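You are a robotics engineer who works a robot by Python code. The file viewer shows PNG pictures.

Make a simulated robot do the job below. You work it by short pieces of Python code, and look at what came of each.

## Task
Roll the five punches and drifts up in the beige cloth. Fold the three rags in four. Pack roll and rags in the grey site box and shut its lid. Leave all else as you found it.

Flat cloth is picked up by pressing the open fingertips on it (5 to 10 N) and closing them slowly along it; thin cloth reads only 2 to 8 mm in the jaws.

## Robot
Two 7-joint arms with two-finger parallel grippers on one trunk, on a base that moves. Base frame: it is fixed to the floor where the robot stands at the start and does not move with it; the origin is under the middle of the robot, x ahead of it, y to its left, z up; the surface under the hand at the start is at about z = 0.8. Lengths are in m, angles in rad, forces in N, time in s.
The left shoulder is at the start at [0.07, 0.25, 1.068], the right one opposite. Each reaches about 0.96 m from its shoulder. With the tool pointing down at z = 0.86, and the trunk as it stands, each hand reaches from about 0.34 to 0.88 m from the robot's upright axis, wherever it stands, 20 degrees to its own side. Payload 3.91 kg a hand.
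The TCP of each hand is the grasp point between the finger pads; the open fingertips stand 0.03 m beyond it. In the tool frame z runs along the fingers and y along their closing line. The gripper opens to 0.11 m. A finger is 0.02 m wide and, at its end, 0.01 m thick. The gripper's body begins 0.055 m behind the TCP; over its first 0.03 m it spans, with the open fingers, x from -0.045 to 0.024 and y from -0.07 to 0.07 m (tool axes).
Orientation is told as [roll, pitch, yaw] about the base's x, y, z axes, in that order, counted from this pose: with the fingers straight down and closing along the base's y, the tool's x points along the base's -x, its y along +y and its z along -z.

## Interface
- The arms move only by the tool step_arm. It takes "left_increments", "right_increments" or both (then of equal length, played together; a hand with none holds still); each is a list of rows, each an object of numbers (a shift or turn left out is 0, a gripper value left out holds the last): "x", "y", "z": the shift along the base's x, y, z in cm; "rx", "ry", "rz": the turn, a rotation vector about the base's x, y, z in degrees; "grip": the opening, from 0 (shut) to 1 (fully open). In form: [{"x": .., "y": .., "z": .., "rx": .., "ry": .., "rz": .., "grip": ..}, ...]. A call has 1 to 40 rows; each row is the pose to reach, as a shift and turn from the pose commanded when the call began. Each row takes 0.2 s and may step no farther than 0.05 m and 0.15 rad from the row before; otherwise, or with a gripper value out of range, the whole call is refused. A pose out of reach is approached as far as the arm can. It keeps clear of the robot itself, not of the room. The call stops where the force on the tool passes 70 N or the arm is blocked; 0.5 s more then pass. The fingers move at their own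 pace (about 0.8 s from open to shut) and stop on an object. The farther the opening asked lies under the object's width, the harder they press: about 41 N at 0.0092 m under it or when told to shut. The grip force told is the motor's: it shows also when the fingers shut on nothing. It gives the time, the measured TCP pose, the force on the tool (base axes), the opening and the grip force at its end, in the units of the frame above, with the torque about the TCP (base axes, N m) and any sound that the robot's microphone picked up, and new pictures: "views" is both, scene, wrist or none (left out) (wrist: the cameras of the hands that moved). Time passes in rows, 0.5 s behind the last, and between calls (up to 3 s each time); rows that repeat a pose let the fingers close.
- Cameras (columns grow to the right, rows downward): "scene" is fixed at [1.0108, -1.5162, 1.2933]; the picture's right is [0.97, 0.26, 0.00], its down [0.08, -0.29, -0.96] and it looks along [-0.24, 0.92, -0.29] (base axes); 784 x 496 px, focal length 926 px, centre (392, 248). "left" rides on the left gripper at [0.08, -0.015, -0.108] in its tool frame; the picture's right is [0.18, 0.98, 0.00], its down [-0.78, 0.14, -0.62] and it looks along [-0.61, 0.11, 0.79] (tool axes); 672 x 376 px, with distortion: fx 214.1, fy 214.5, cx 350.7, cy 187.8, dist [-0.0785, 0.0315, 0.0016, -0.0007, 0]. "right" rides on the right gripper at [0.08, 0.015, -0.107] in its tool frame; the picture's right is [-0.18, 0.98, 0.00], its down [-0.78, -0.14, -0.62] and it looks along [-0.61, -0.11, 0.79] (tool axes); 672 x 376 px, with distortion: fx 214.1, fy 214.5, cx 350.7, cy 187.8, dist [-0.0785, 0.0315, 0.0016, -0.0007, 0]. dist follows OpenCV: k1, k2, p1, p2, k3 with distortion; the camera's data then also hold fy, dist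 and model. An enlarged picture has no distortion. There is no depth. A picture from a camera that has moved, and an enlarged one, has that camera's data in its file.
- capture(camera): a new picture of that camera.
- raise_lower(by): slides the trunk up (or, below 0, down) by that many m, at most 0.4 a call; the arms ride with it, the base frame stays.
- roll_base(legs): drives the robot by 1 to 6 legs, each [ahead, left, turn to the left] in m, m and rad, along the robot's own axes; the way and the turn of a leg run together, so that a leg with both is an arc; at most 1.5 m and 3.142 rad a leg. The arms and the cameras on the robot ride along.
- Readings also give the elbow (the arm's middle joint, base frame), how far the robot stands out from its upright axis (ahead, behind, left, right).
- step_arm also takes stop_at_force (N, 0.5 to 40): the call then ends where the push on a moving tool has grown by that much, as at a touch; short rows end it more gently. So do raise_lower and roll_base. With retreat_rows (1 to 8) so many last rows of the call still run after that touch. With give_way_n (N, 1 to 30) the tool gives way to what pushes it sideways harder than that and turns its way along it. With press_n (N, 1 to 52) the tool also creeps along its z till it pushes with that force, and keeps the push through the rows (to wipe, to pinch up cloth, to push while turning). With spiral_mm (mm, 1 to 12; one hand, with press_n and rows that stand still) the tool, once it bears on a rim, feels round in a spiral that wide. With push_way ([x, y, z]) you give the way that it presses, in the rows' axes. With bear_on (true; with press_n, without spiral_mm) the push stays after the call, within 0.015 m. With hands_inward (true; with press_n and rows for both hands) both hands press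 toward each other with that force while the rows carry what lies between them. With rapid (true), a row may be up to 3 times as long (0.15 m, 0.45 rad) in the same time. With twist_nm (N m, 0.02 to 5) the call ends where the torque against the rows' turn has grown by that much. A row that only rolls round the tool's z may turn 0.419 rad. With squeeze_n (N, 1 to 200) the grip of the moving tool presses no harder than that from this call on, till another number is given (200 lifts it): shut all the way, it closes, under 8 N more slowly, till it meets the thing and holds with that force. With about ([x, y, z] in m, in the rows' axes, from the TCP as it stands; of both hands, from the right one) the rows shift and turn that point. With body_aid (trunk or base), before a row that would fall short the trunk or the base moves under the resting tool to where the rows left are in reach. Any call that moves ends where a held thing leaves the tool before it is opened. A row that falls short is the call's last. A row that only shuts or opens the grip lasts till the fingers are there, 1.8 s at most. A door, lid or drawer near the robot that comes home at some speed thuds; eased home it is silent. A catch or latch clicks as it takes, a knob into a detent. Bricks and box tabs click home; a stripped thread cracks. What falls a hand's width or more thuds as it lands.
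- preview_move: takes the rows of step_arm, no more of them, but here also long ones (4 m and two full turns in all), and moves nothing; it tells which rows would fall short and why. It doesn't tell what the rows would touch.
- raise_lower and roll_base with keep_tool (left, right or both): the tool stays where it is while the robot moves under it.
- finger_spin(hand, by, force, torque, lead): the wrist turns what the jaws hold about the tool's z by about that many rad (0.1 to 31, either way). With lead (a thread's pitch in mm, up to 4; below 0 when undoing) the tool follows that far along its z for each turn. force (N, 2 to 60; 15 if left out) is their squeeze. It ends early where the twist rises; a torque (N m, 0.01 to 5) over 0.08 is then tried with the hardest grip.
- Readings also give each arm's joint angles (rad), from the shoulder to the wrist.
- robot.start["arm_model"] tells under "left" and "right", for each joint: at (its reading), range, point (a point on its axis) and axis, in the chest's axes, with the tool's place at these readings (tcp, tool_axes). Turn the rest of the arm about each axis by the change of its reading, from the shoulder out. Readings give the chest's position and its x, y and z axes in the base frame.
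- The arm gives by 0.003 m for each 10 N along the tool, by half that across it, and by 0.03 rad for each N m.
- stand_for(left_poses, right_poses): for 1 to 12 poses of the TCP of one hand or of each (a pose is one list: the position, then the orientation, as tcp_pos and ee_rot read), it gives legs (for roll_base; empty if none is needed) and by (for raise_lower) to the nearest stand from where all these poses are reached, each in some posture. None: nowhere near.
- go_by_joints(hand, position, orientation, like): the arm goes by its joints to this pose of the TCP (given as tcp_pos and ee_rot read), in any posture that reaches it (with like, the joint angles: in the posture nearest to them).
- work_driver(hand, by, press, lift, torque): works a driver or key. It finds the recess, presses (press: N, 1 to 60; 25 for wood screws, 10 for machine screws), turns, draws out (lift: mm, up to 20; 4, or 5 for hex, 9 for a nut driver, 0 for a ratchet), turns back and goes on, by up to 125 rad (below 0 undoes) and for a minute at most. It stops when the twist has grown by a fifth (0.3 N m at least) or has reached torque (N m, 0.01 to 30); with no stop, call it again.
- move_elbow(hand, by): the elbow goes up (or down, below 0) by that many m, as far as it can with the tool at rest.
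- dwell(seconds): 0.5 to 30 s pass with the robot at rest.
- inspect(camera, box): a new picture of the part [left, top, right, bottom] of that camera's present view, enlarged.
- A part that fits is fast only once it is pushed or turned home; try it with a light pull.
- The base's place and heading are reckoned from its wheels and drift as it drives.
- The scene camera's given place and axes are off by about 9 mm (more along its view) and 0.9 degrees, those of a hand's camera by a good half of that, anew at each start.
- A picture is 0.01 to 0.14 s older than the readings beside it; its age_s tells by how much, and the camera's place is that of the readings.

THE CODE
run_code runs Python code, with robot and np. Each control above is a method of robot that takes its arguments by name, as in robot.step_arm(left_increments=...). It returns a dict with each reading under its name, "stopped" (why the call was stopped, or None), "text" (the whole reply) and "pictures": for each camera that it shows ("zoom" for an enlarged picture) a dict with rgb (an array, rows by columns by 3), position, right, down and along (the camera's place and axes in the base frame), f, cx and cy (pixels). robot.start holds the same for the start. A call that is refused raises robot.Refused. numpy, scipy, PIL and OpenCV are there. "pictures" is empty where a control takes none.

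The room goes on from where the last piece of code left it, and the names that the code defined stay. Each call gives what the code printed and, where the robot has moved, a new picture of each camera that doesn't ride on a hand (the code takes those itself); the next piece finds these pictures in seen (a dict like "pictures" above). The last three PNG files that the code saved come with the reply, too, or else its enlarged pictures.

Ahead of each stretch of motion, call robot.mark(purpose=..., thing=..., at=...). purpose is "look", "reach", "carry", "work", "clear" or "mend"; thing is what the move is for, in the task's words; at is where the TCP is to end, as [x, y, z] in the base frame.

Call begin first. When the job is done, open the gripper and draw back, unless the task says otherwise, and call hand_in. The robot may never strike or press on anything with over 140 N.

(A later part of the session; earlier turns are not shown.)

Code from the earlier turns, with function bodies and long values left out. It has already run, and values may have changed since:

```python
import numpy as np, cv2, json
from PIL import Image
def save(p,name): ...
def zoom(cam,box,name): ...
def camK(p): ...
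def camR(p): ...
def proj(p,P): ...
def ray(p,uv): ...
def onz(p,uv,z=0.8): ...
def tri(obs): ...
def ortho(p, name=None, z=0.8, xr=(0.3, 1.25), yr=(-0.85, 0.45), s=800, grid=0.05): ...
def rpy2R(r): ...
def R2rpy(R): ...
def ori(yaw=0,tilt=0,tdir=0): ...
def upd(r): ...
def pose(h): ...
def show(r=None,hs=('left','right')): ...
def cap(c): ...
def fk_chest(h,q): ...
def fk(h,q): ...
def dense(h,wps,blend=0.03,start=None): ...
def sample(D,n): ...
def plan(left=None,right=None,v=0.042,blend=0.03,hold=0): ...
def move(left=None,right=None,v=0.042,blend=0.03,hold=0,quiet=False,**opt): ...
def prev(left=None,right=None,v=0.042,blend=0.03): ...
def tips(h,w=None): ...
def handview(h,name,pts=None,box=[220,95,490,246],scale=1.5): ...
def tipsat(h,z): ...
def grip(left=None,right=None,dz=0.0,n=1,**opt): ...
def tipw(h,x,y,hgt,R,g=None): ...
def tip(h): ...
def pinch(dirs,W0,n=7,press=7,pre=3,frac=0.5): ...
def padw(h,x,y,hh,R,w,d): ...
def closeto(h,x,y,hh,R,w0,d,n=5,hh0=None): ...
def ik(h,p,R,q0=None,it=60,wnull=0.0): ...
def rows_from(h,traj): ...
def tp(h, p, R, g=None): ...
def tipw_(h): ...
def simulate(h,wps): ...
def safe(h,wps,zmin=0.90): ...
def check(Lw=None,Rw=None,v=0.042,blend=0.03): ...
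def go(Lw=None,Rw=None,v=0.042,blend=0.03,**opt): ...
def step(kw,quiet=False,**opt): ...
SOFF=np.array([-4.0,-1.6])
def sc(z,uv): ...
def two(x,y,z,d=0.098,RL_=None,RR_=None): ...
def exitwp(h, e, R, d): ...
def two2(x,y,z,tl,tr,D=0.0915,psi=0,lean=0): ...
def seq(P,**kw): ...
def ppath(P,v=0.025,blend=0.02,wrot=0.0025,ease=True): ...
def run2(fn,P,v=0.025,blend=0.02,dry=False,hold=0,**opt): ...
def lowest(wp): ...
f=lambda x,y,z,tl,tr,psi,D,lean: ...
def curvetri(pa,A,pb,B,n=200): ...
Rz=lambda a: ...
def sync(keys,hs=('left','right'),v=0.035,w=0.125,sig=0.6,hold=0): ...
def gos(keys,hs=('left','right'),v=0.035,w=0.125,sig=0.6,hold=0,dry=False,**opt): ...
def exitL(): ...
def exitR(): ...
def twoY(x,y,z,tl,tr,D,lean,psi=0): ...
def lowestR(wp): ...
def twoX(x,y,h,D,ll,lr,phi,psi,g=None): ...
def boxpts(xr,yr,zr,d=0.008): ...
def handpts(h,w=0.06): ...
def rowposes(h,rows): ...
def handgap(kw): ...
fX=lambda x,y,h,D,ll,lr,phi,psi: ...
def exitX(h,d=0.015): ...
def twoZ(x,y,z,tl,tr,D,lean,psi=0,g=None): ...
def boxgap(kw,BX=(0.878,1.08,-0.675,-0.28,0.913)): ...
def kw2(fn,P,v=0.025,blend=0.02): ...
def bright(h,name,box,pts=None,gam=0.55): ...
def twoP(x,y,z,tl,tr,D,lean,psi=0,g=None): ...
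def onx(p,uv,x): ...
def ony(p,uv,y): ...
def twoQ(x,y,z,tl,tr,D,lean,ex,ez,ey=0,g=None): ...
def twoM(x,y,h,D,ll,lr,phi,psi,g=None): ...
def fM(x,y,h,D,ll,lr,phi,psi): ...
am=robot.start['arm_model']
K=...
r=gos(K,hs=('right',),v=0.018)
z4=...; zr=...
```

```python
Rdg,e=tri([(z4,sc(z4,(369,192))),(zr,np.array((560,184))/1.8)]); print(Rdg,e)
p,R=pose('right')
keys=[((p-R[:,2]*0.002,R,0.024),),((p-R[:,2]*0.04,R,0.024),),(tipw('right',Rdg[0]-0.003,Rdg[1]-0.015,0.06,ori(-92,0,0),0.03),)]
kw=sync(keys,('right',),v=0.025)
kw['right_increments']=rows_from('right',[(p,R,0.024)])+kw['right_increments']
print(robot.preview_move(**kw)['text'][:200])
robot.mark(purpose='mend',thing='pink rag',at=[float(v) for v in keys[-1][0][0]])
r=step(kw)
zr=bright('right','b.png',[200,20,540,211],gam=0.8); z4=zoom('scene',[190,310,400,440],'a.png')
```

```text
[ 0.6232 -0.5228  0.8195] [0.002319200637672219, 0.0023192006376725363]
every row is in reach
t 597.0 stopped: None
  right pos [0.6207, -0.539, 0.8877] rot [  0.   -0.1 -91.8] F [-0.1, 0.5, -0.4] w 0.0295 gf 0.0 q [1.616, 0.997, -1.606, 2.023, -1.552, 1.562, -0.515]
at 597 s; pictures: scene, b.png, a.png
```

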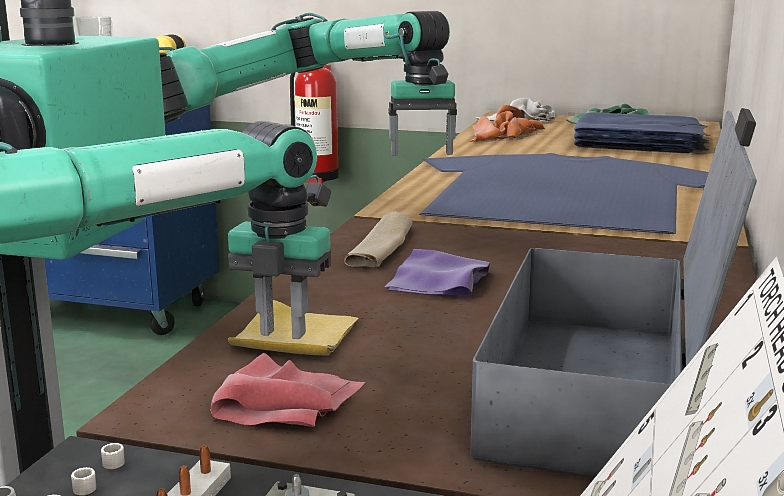

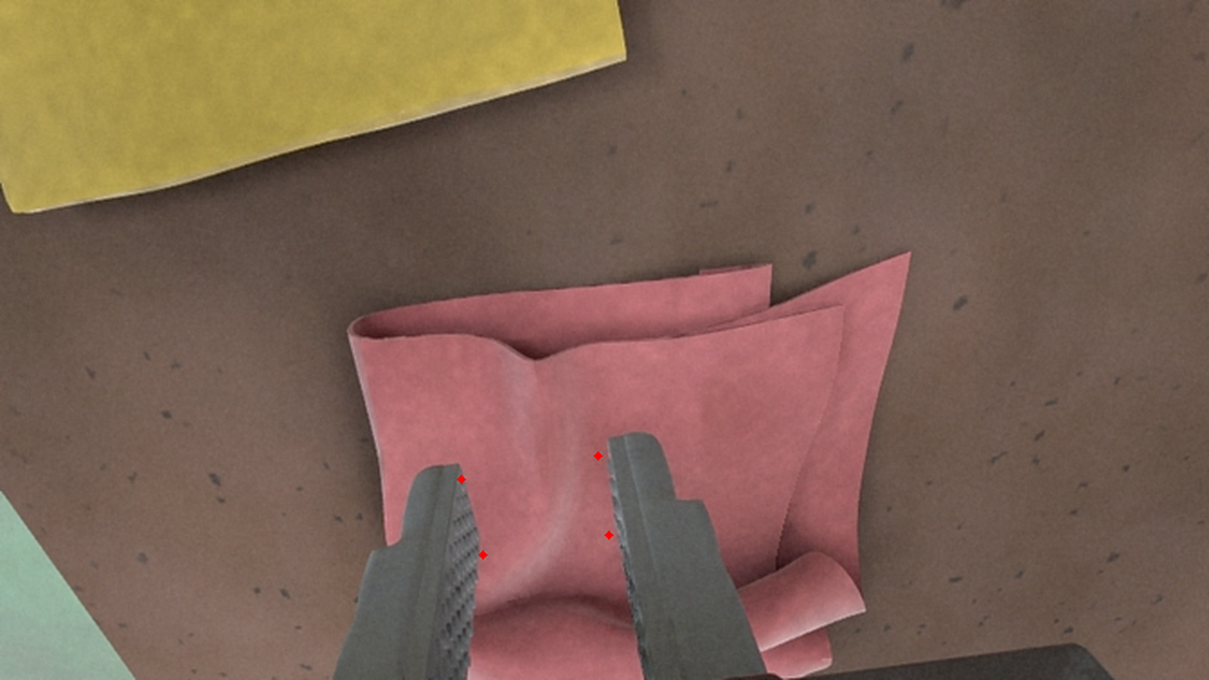

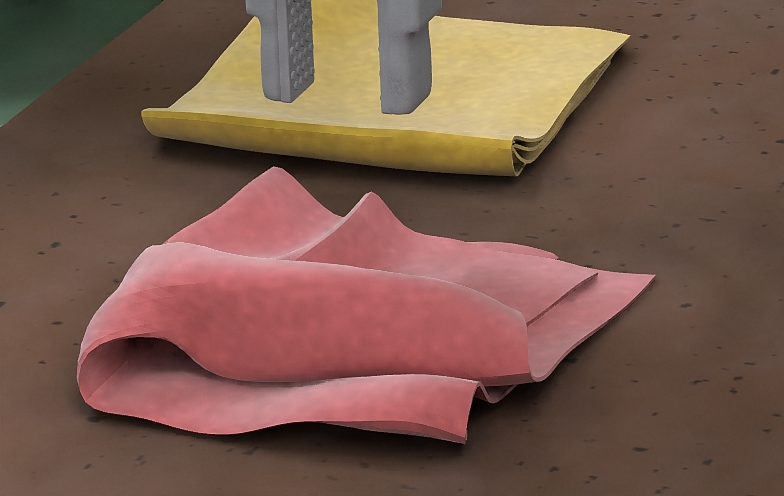

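```python
Rdg,e=tri([(z4,sc(z4,(370,192))),(zr,np.array((537,358))/1.8)]); print(Rdg,e)
Rg=ori(-90,0,0)
keys=[(tipw('right',Rdg[0]-0.001,Rdg[1]-0.013,0.0085,Rg,0.03),)]
kw=sync(keys,('right',),v=0.02,sig=0.4)
kw['right_increments']+=[dict(kw['right_increments'][-1])]+[dict(kw['right_increments'][-1],grip=0.0)]*2
robot.mark(purpose='reach',thing='pink rag',at=[float(v) for v in keys[-1][0][0]])
r=step(kw)
zr=bright('right','b.png',[240,40,470,169],gam=0.8); z4=zoom('scene',[190,310,400,440],'a.png')
```

```text
[ 0.6229 -0.5215  0.8174] [0.001996309894481729, 0.0019963098944818496]
t 604.2 stopped: None
  right pos [0.6215, -0.533, 0.8368] rot [ -0.1  -0.1 -90. ] F [-0.2, 0.4, -0.1] w 0.0025 gf 18.0 q [1.536, 0.977, -1.655, 2.012, -1.639, 1.478, -0.534]
at 604 s; pictures: scene, b.png, a.png
```

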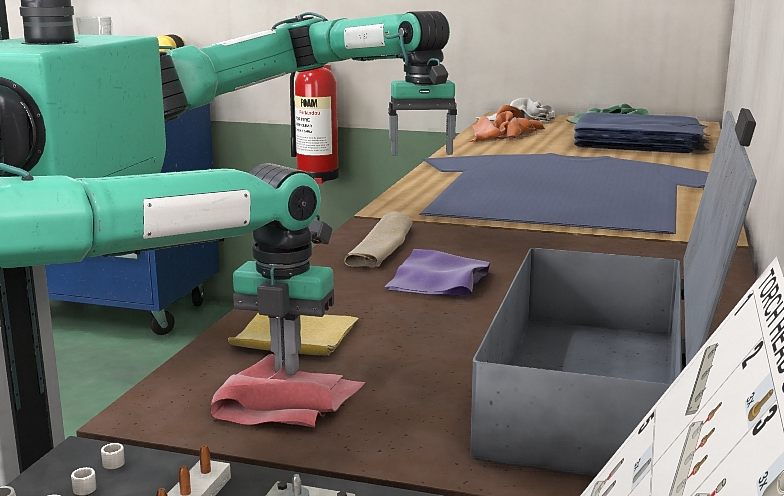

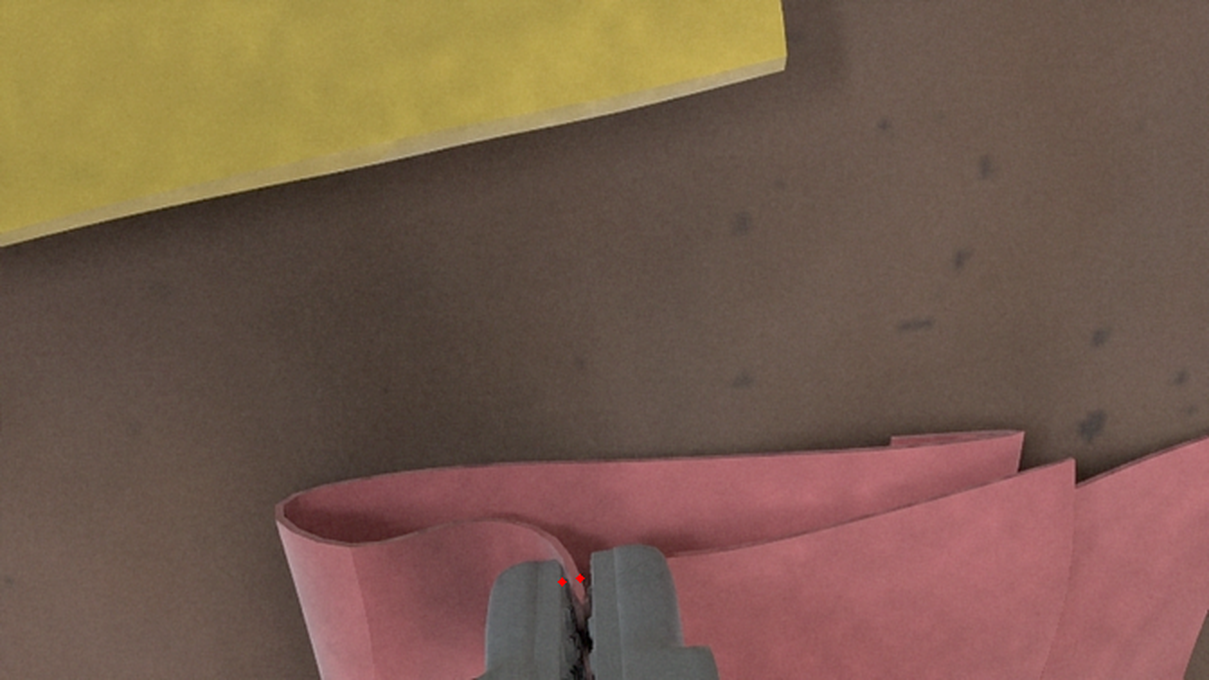

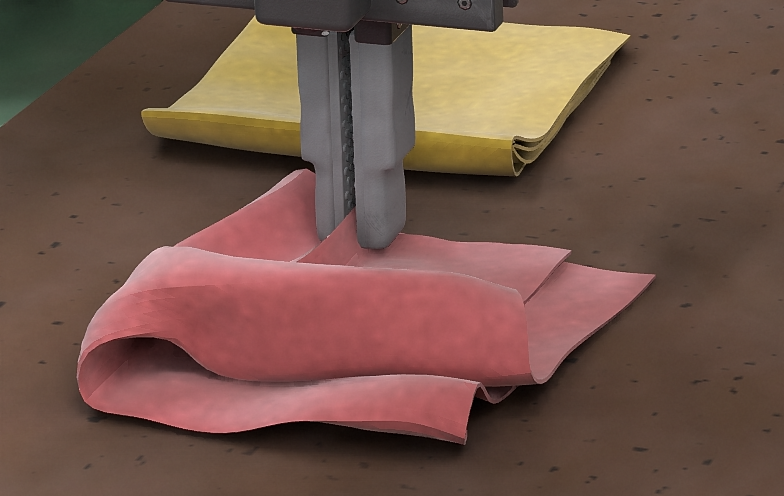

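```python
pl_,Rl_=pose('left')
RLm=ori(97,72,-83)
keys=[(tp('left',[0.645,0.10,0.97],ori(106,14,-80),0.06),tp('right',[0.63,-0.56,0.93],ori(-90,0,0),0.0)),
      (tp('left',[0.66,0.0,1.03],ori(100,48,-82),0.045),tp('right',[0.645,-0.54,1.12],ori(-90,0,0),0.0)),
      (tp('left',[0.67,-0.15,1.085],RLm,0.045),tp('right',[0.66,-0.36,1.21],ori(-90,0,0),0.0))]
kw=sync(keys,v=0.035); print(handgap(kw).min())
robot.mark(purpose='mend',thing='pink rag',at=[float(v) for v in keys[-1][1][0]])
r=gos(keys,v=0.035)
```

```text
0.213
t 608.8 stopped: None
  left pos [0.6667, -0.1213, 1.094] rot [-0.3 71.8 96.8] F [-0.6, 2.3, 0.7] w 0.045 gf 0.1 q [1.609, 1.058, -1.396, 1.909, -0.63, 0.768, -0.899]
  right pos [0.6597, -0.3603, 1.2401] rot [  0.    0.1 -90.1] F [-0.2, 0.6, -0.5] w 0.0025 gf 17.9 q [2.299, 0.394, -1.707, 1.379, -0.935, 1.838, -0.546]
at 609 s; pictures: scene
```

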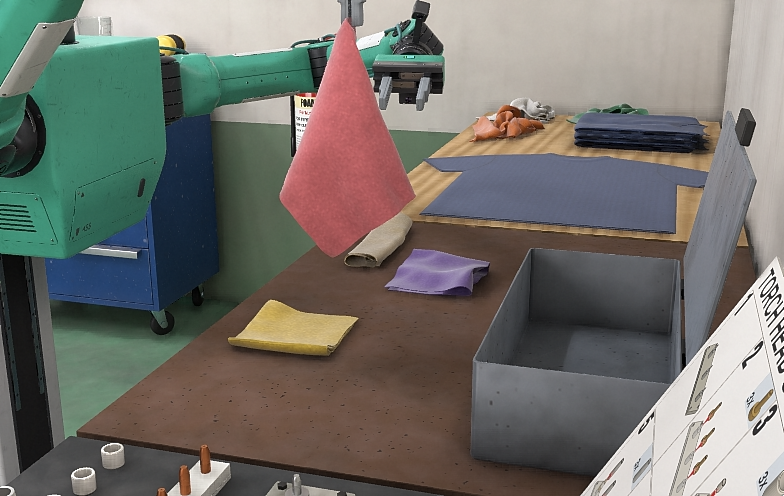

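```python
zs=zoom('scene',[260,0,490,290],'s.png')
zl=handview('left','l.png',box=[200,0,500,220])
zr=handview('right','r.png',box=[200,0,500,220])
```

```text
at 611 s; pictures: s.png, l.png, r.png
```

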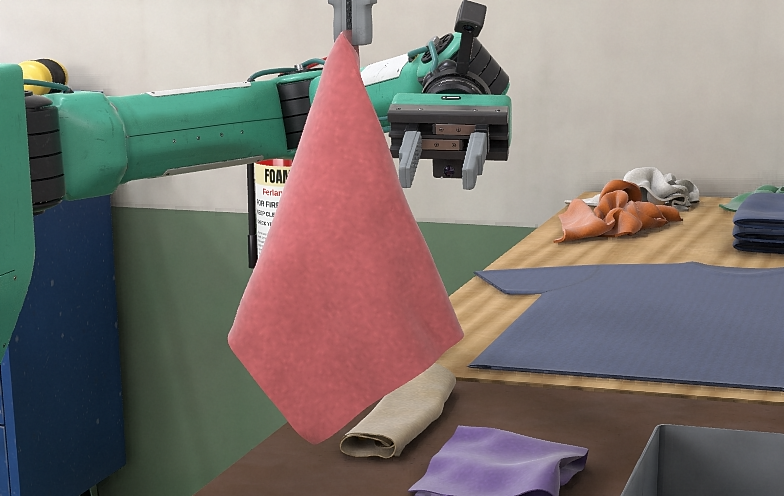

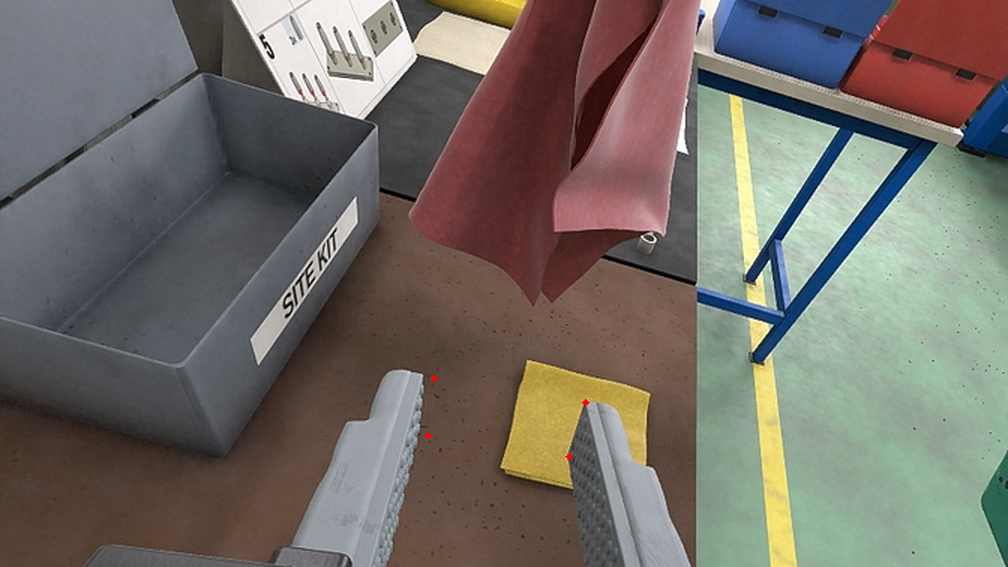

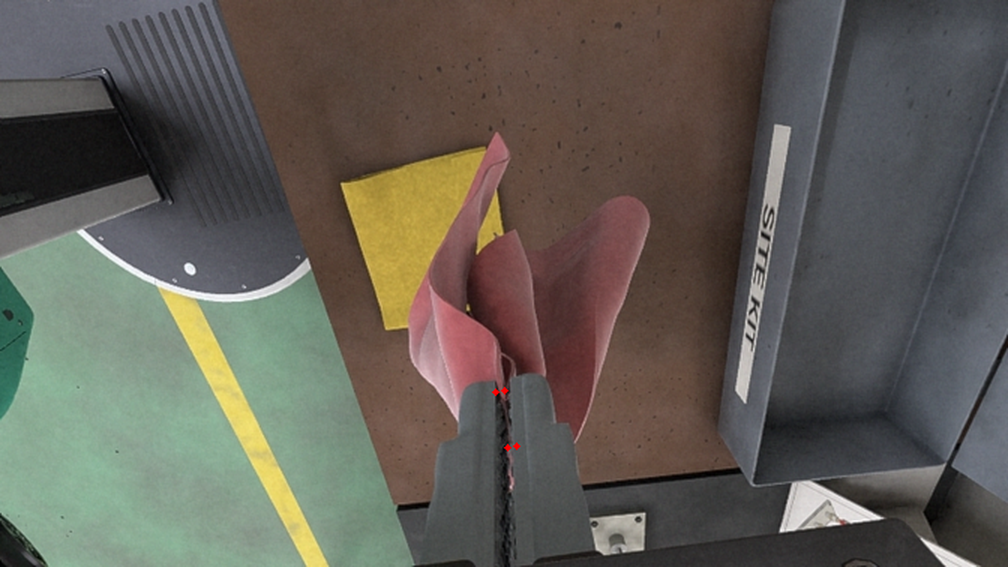

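```python
zl2=bright('left','l.png',[310,0,450,130],gam=0.8)
zr2=bright('right','r.png',[290,40,400,150],gam=0.8)
print(tri([(zl,np.array((556,229))/1.5),(zr,np.array((498,133))/1.5)]))
print(tri([(zl,np.array((555,186))/1.5),(zr,np.array((510,158))/1.5)]))
print(tri([(zl,np.array((533,305))/1.5),(zr,np.array((515,231))/1.5)]))
pl=cap('left'); Image.fromarray(pl['rgb']).resize((1344,752),Image.LANCZOS).save('s.png')
```

```text
(array([ 0.6673, -0.2983,  1.0636]), [0.00039849156055804926, 0.0003984915605582772])
(array([ 0.672 , -0.3072,  1.0792]), [0.00048133331684842084, 0.0004813333168485741])
(array([ 0.6672, -0.3593,  0.9727]), [0.0006918942239128324, 0.0006918942239129307])
at 613 s; pictures: l.png, r.png, s.png
```

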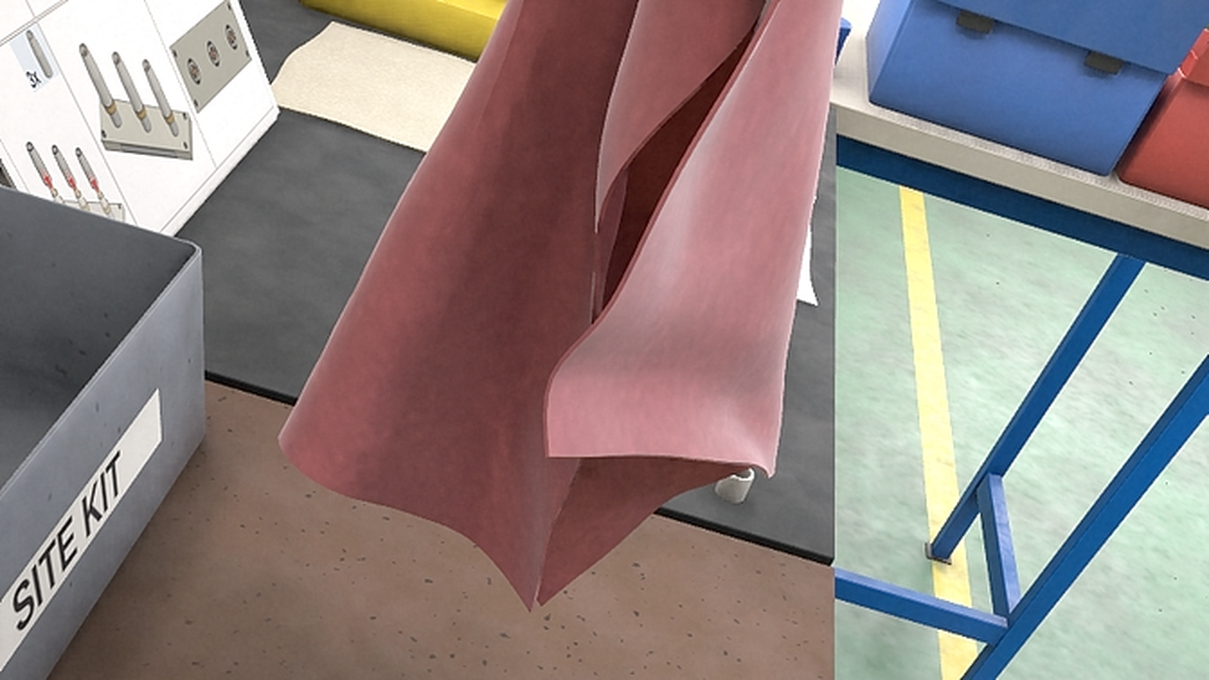

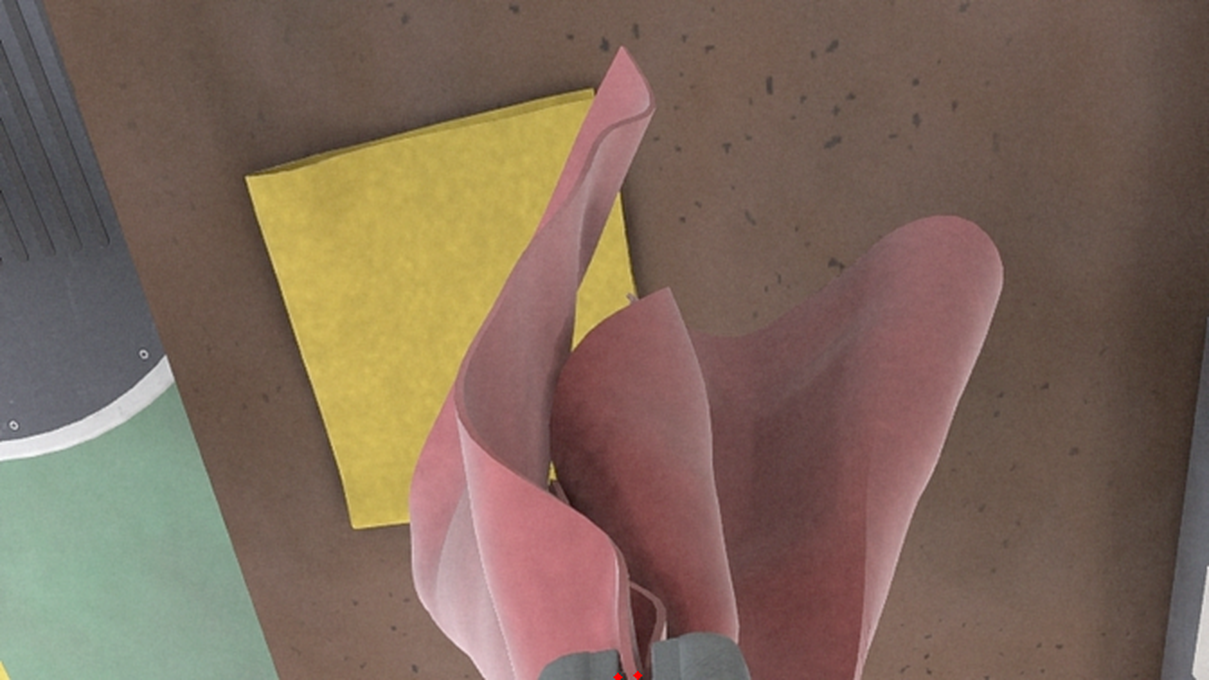

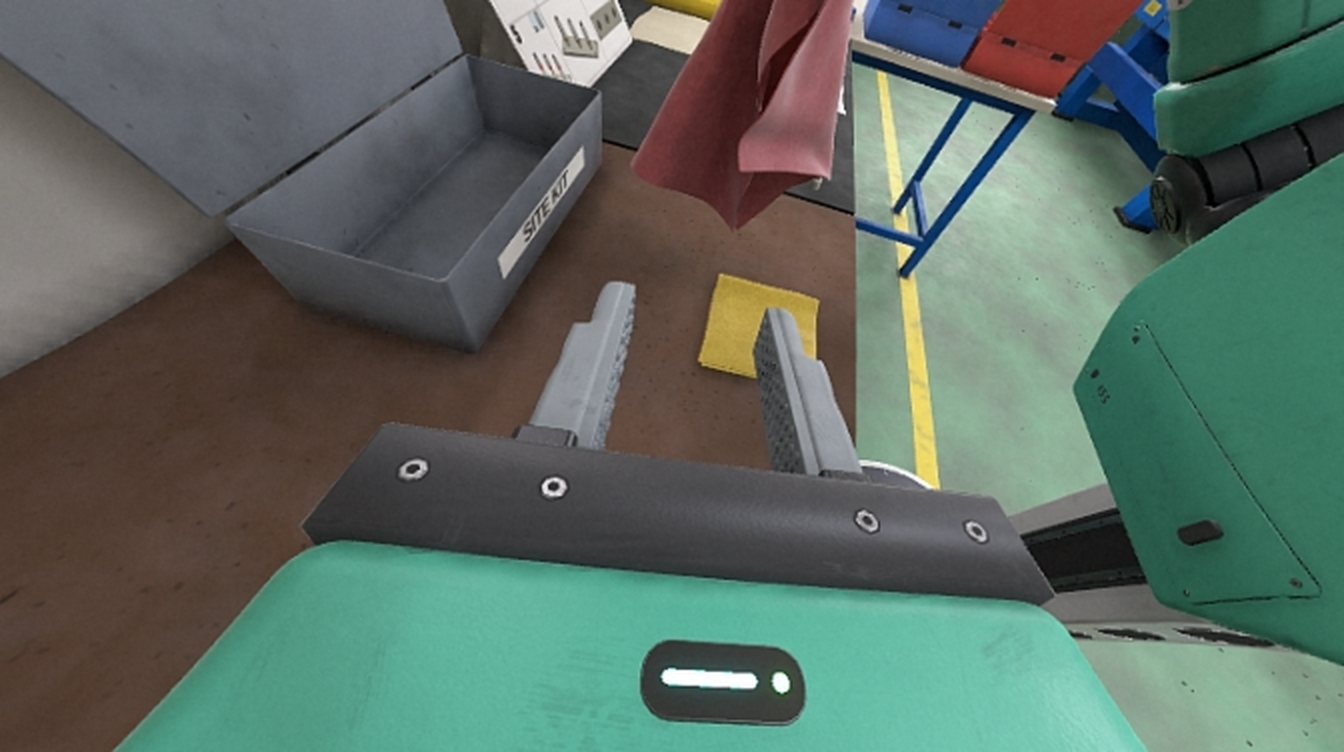

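```python
f=lambda L:[np.array(u)/1.8 for u in L]
C,e=tri([(zl2,np.array((549,456))/1.8),(zr2,np.array((622,46))/1.8)]); print(C,e)
E1=curvetri(zl2,f([(547,420),(551,380),(590,325),(625,262)]),zr2,np.array([(622,46),(642,75),(654,105),(645,116),(610,128),(590,155),(570,190),(550,215),(520,265),(460,380)])/1.8)
E2=curvetri(zl2,f([(600,456),(650,457),(700,459),(740,462)]),zr2,np.array([(622,46),(590,110),(540,220),(500,300),(460,380),(420,460)])/1.8)
a=E1[1]-C; b=E2[1]-C; a/=np.linalg.norm(a); b/=np.linalg.norm(b); n=np.cross(a,b); n/=np.linalg.norm(n); print(a,b,n,np.degrees(np.arccos(a@b)))
```

```text
[ 0.6681 -0.2966  1.0637] [0.0002167959888990302, 0.00021679598889906944]
[ 0.6709 -0.3075  1.0665] 0.0 58
[ 0.6723 -0.3055  1.0772] 0.0001 44
[ 0.6666 -0.3059  1.0913] 0.0 80
[ 0.6626 -0.3063  1.1054] 0.0 100
[ 0.6552 -0.3113  1.059 ] 0.0 53
[ 0.6408 -0.3285  1.053 ] 0.0 94
[ 0.6247 -0.3467  1.0466] 0.0 142
[ 0.6103 -0.3632  1.0403] 0.0 180
[ 0.25  -0.535  0.807] [-0.6303 -0.7366 -0.2452] [ 0.7262 -0.4477 -0.5218] 87.78804824078652
at 613 s; pictures: none, as the robot has not moved
```

```python
for az in(-122,-116,-110):
    RLm=ori(180+az,76,az)
    T=C+RLm[:,2]*0.018+RLm[:,0]*0.010
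    keys=[(tp('left',C-RLm[:,2]*0.045+RLm[:,0]*0.010,RLm,0.04),),(tp('left',T,RLm,0.035),)]
    kw=sync(keys,('left',),v=0.028,sig=0.4); print(az,np.round(RLm[:,0],2),handgap(kw).min()); gos(keys,('left',),v=0.028,sig=0.4,dry=True); print(safe('left',[k[0] for k in keys]))
```

```text
-122 [-0.13 -0.21  0.97] 0.107
10 rows every row is in reach [(True, np.float64(1.051))]
(True, np.float64(1.051), array([ 1.5 ,  0.48, -1.33,  1.43, -0.43,  1.26, -1.27]), 0.0)
-116 [-0.11 -0.22  0.97] 0.112
9 rows every row is in reach [(True, np.float64(1.051))]
(True, np.float64(1.051), array([ 1.5 ,  0.52, -1.33,  1.51, -0.45,  1.14, -1.23]), 0.0)
-110 [-0.08 -0.23  0.97] 0.117
8 rows every row is in reach [(True, np.float64(1.053))]
(True, np.float64(1.053), array([ 1.5 ,  0.57, -1.34,  1.58, -0.48,  1.01, -1.17]), 0.0001)
at 613 s; pictures: scene
```

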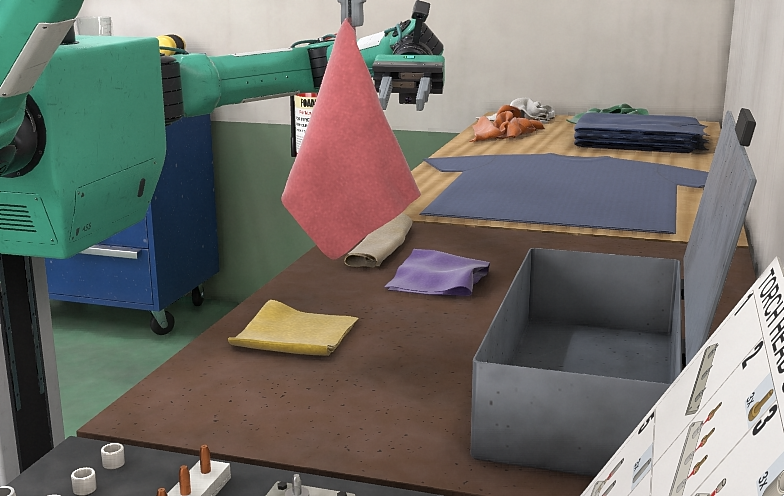

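```python
az=-120; RLm=ori(180+az,76,az)
T=C+RLm[:,2]*0.019+RLm[:,0]*0.010
keys=[(tp('left',C-RLm[:,2]*0.045+RLm[:,0]*0.010,RLm,0.04),),(tp('left',T,RLm,0.035),)]
robot.mark(purpose='mend',thing='pink rag',at=[float(v) for v in keys[-1][0][0]])
r=gos(keys,('left',),v=0.025,sig=0.4)
zl2=bright('left','l.png',[280,80,430,220],np.array([C]),gam=0.8)
zr2=bright('right','r.png',[270,20,410,150],np.array([C]),gam=0.8)
```

```text
t 615.6 stopped: None
  left pos [0.6726, -0.2897, 1.0765] rot [ 1.  75.9 61. ] F [-0.9, 2.6, 1.2] w 0.035 gf 0.1 q [1.517, 0.503, -1.34, 1.471, -0.419, 1.21, -1.251]
at 616 s; pictures: scene, l.png, r.png
```

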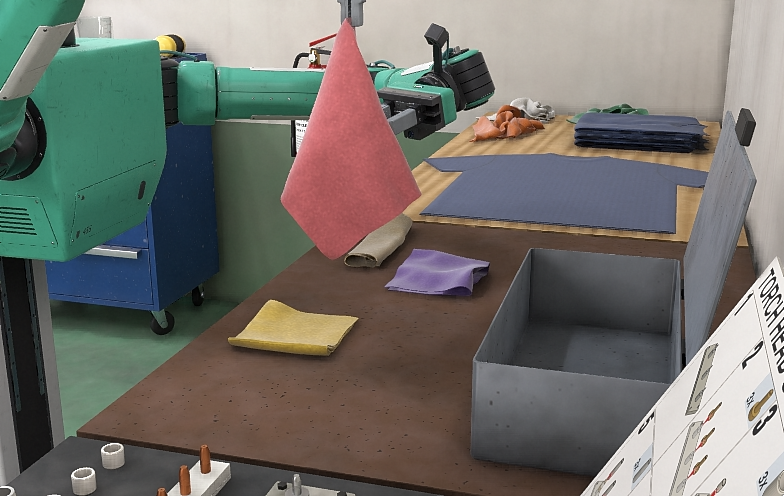

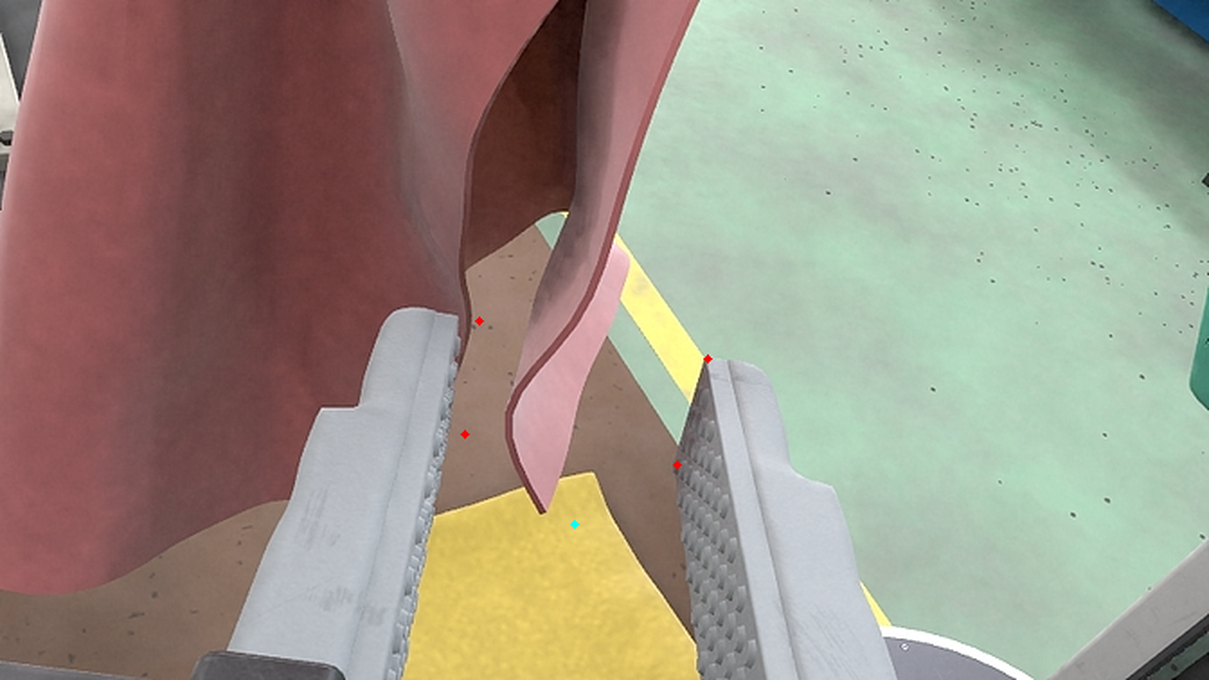

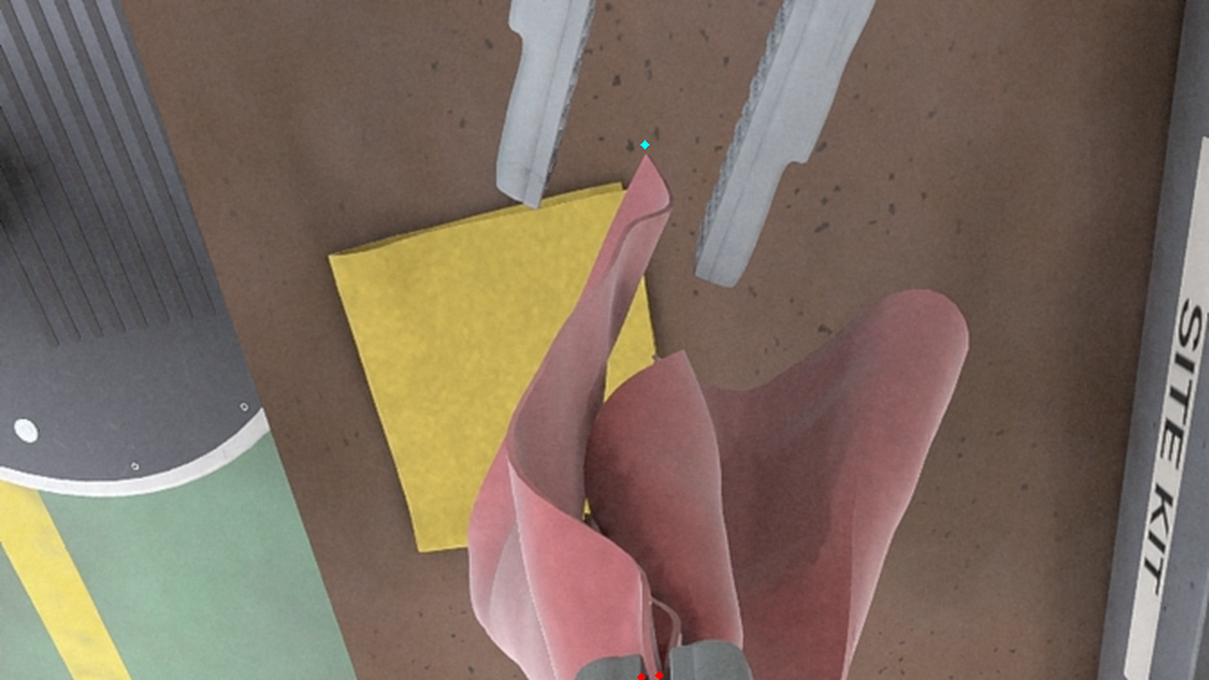

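```python
p_,R_=pose('left'); q=p_+R_[:,2]*0.005
r=step({'left_increments':rows_from('left',[(q,R_,0.03)]+[(q,R_,0.0)]*2)})
pl_,Rl_=pose('left'); pr_,Rr_=pose('right')
d=np.array([0,0.0,0.095])
keys=[((pl_+d,Rl_,None),(pr_+d,Rr_,None)),
      (tp('left',[0.665,-0.285,1.205],ori(70,56,-110)),tp('right',[0.655,-0.42,1.31],ori(-90,14,90),0.04)),
      (tp('left',[0.66,-0.265,1.22],ori(84,14,-96)),tp('right',[0.655,-0.48,1.15],ori(-90,50,90),0.045)),
      (tp('left',[0.655,-0.25,1.225],ori(90,-30,-90)),tp('right',[0.655,-0.45,1.02],ori(-90,80,90),0.045))]
kw=sync(keys)
t=robot.preview_move(**kw)['text']; print(handgap(kw),t[:300],safe('left',[k[0] for k in keys])[:2],safe('right',[k[1] for k in keys])[:2]); print([(round(q['z'],1),round(q.get('grip',-1),2)) for q in kw['right_increments']][:8])
zl2=bright('left','l.png',[280,80,430,220],gam=0.8)
```

```text
t 616.5 stopped: None
  left pos [0.6706, -0.2935, 1.0744] rot [ 1.2 76.  61.2] F [-0.7, 2.7, 1.2] w 0.0019 gf 41.4 q [1.513, 0.497, -1.34, 1.477, -0.422, 1.201, -1.25]
[0.104 0.105 0.106 0.115 0.122 0.122 0.121 0.117 0.116 0.123 0.135 0.151 0.164 0.167 0.168 0.171 0.176 0.183 0.19  0.193] every row is in reach (True, np.float64(1.058)) (True, np.float64(1.051))
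[(1.6, -1), (4.5, -1), (7.7, -1), (9.4, 0.36), (9.7, 0.36), (9.7, 0.36), (8.6, 0.41), (6.1, 0.41)]
at 617 s; pictures: scene, l.png
```

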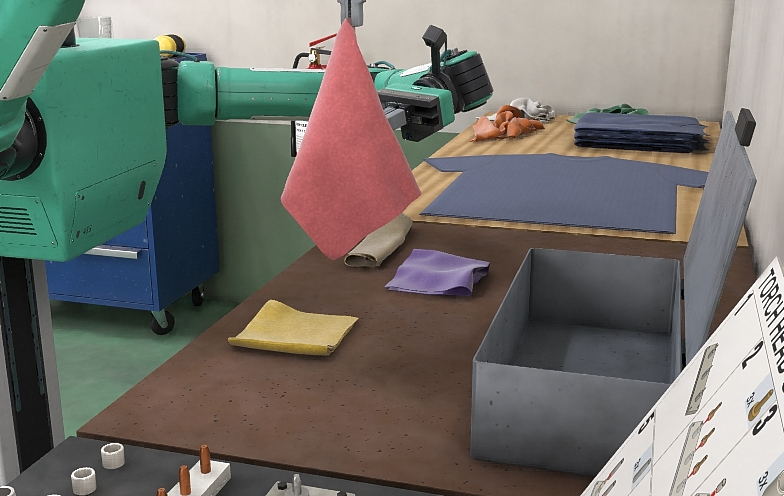

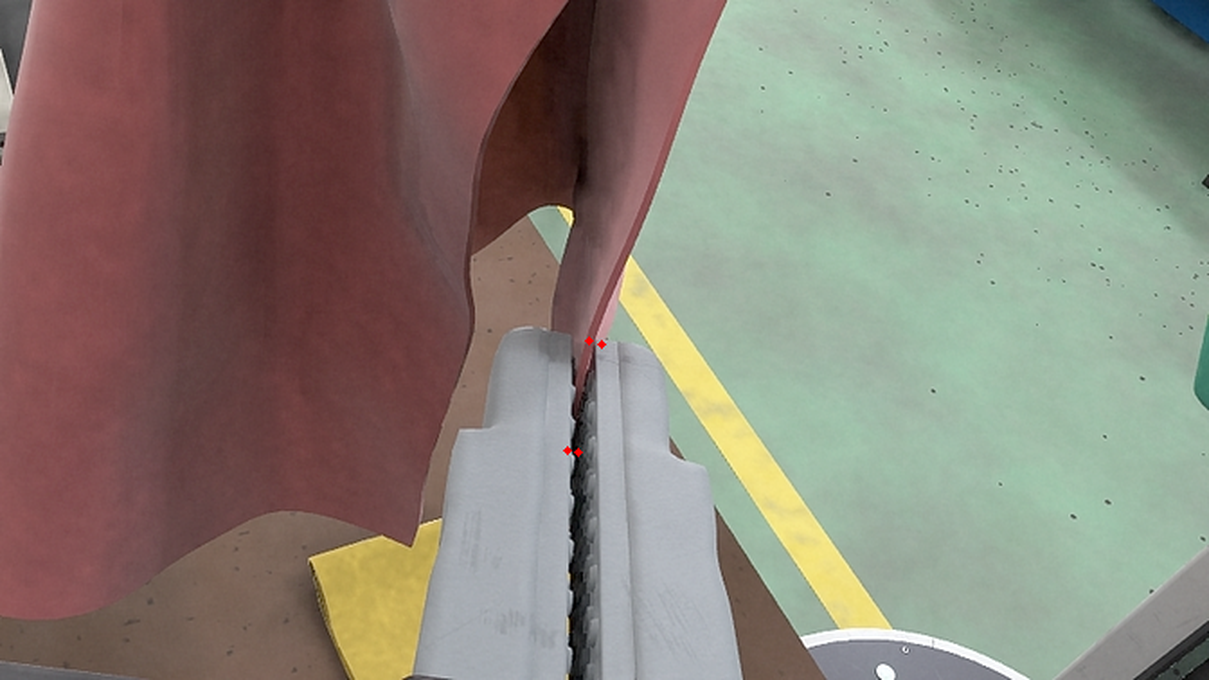

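```python
robot.mark(purpose='mend',thing='pink rag',at=[float(v) for v in keys[-1][0][0]])
r=step(kw)
```

```text
t 622.0 stopped: None
  left pos [0.6546, -0.2661, 1.2516] rot [  0.5 -29.9  89.5] F [0.1, 0.1, -0.3] w 0.0019 gf 41.2 q [2.513, -0.089, -2.136, 1.096, -0.819, 2.007, -0.747]
  right pos [0.6549, -0.4786, 1.0252] rot [  0.2  80.2 -90.2] F [0.7, 0.5, 0.0] w 0.0446 gf 0.0 q [1.581, 1.168, -1.616, 1.845, -0.199, 0.892, -1.48]
at 622 s; pictures: scene
```

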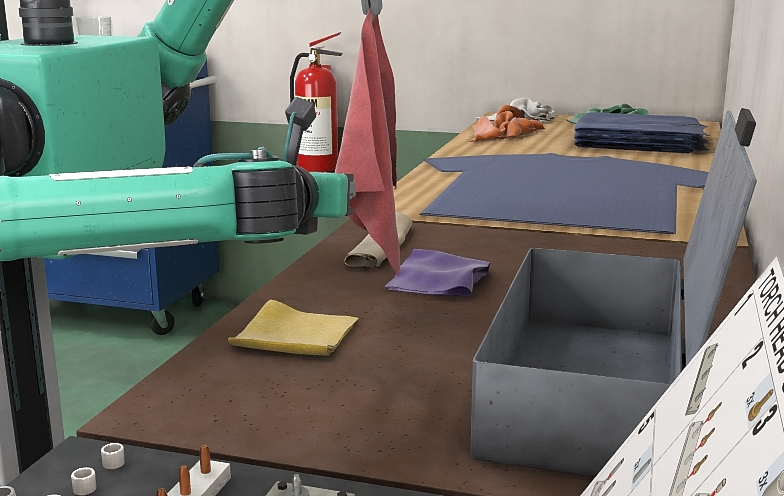

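```python
zs=zoom('scene',[250,0,480,290],'s.png')
zl=handview('left','l.png',box=[200,0,500,240])
zr=handview('right','r.png',box=[200,0,500,220])
```

```text
at 624 s; pictures: s.png, l.png, r.png
```

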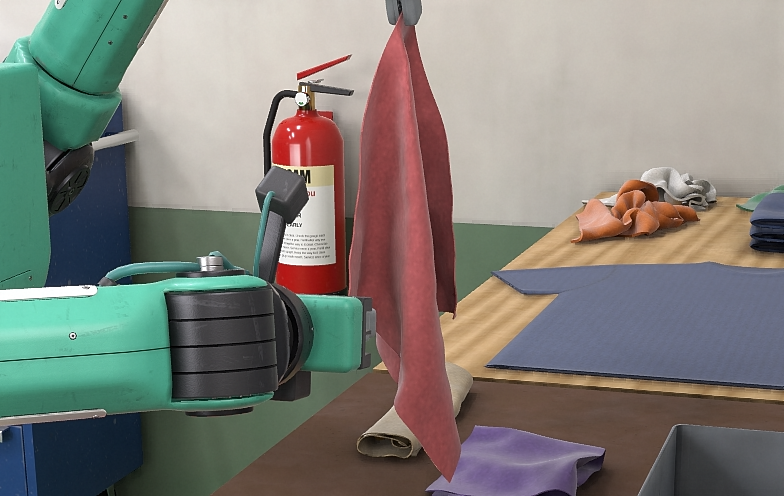

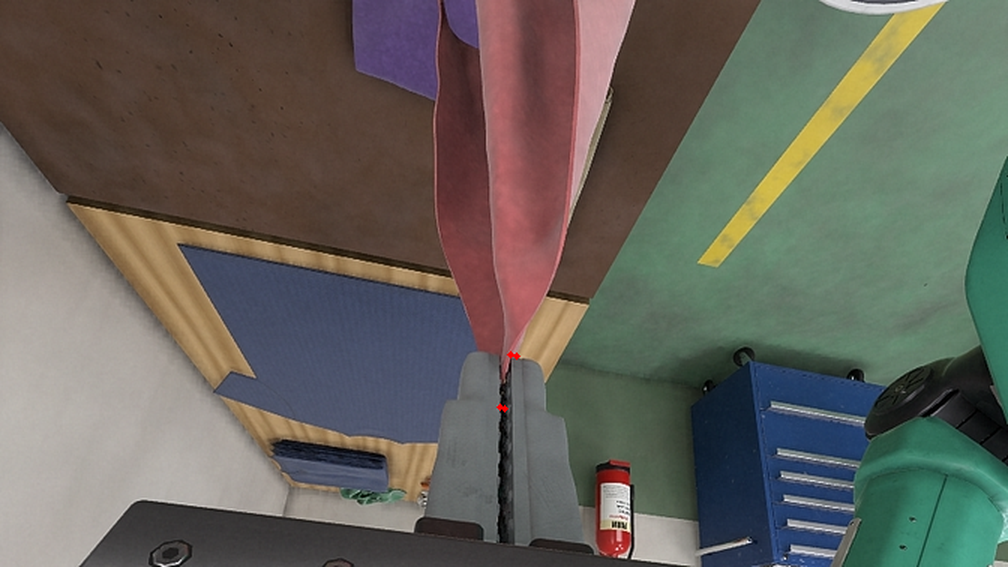

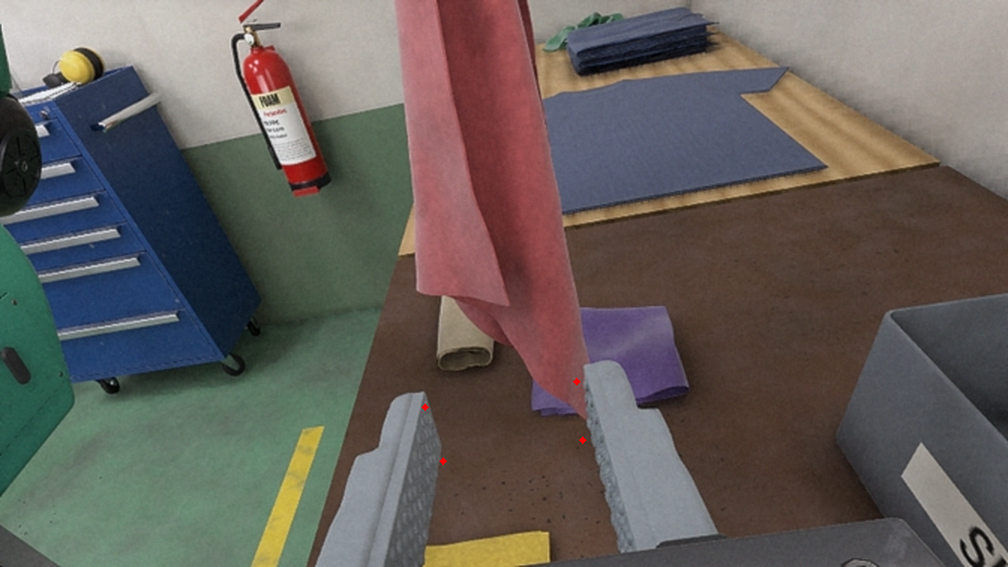

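```python
zr2=bright('right','r.png',[280,40,420,170],gam=0.8)
z2=zoom('scene',[325,130,415,240],'s.png')
pl=cap('left'); Image.fromarray(pl['rgb'][:190,200:520]).resize((1280,760),Image.LANCZOS).save('l.png')
for y in(-0.33,-0.31,-0.29,-0.27):
    q=ony(zr,np.array((509,305))/1.5,y); print(np.round(q,4),round(np.linalg.norm(q-tipw_('left')),3),np.round(proj(z2,[q])+SOFF*z2['f']/925.5))
```

```text
[ 0.6569 -0.33    0.9927] 0.246 [[343. 270.]]
[ 0.6559 -0.31    0.9818] 0.251 [[359. 289.]]
[ 0.6549 -0.29    0.9709] 0.258 [[374. 308.]]
[ 0.6539 -0.27    0.96  ] 0.266 [[389. 326.]]
at 628 s; pictures: r.png, s.png, l.png
```

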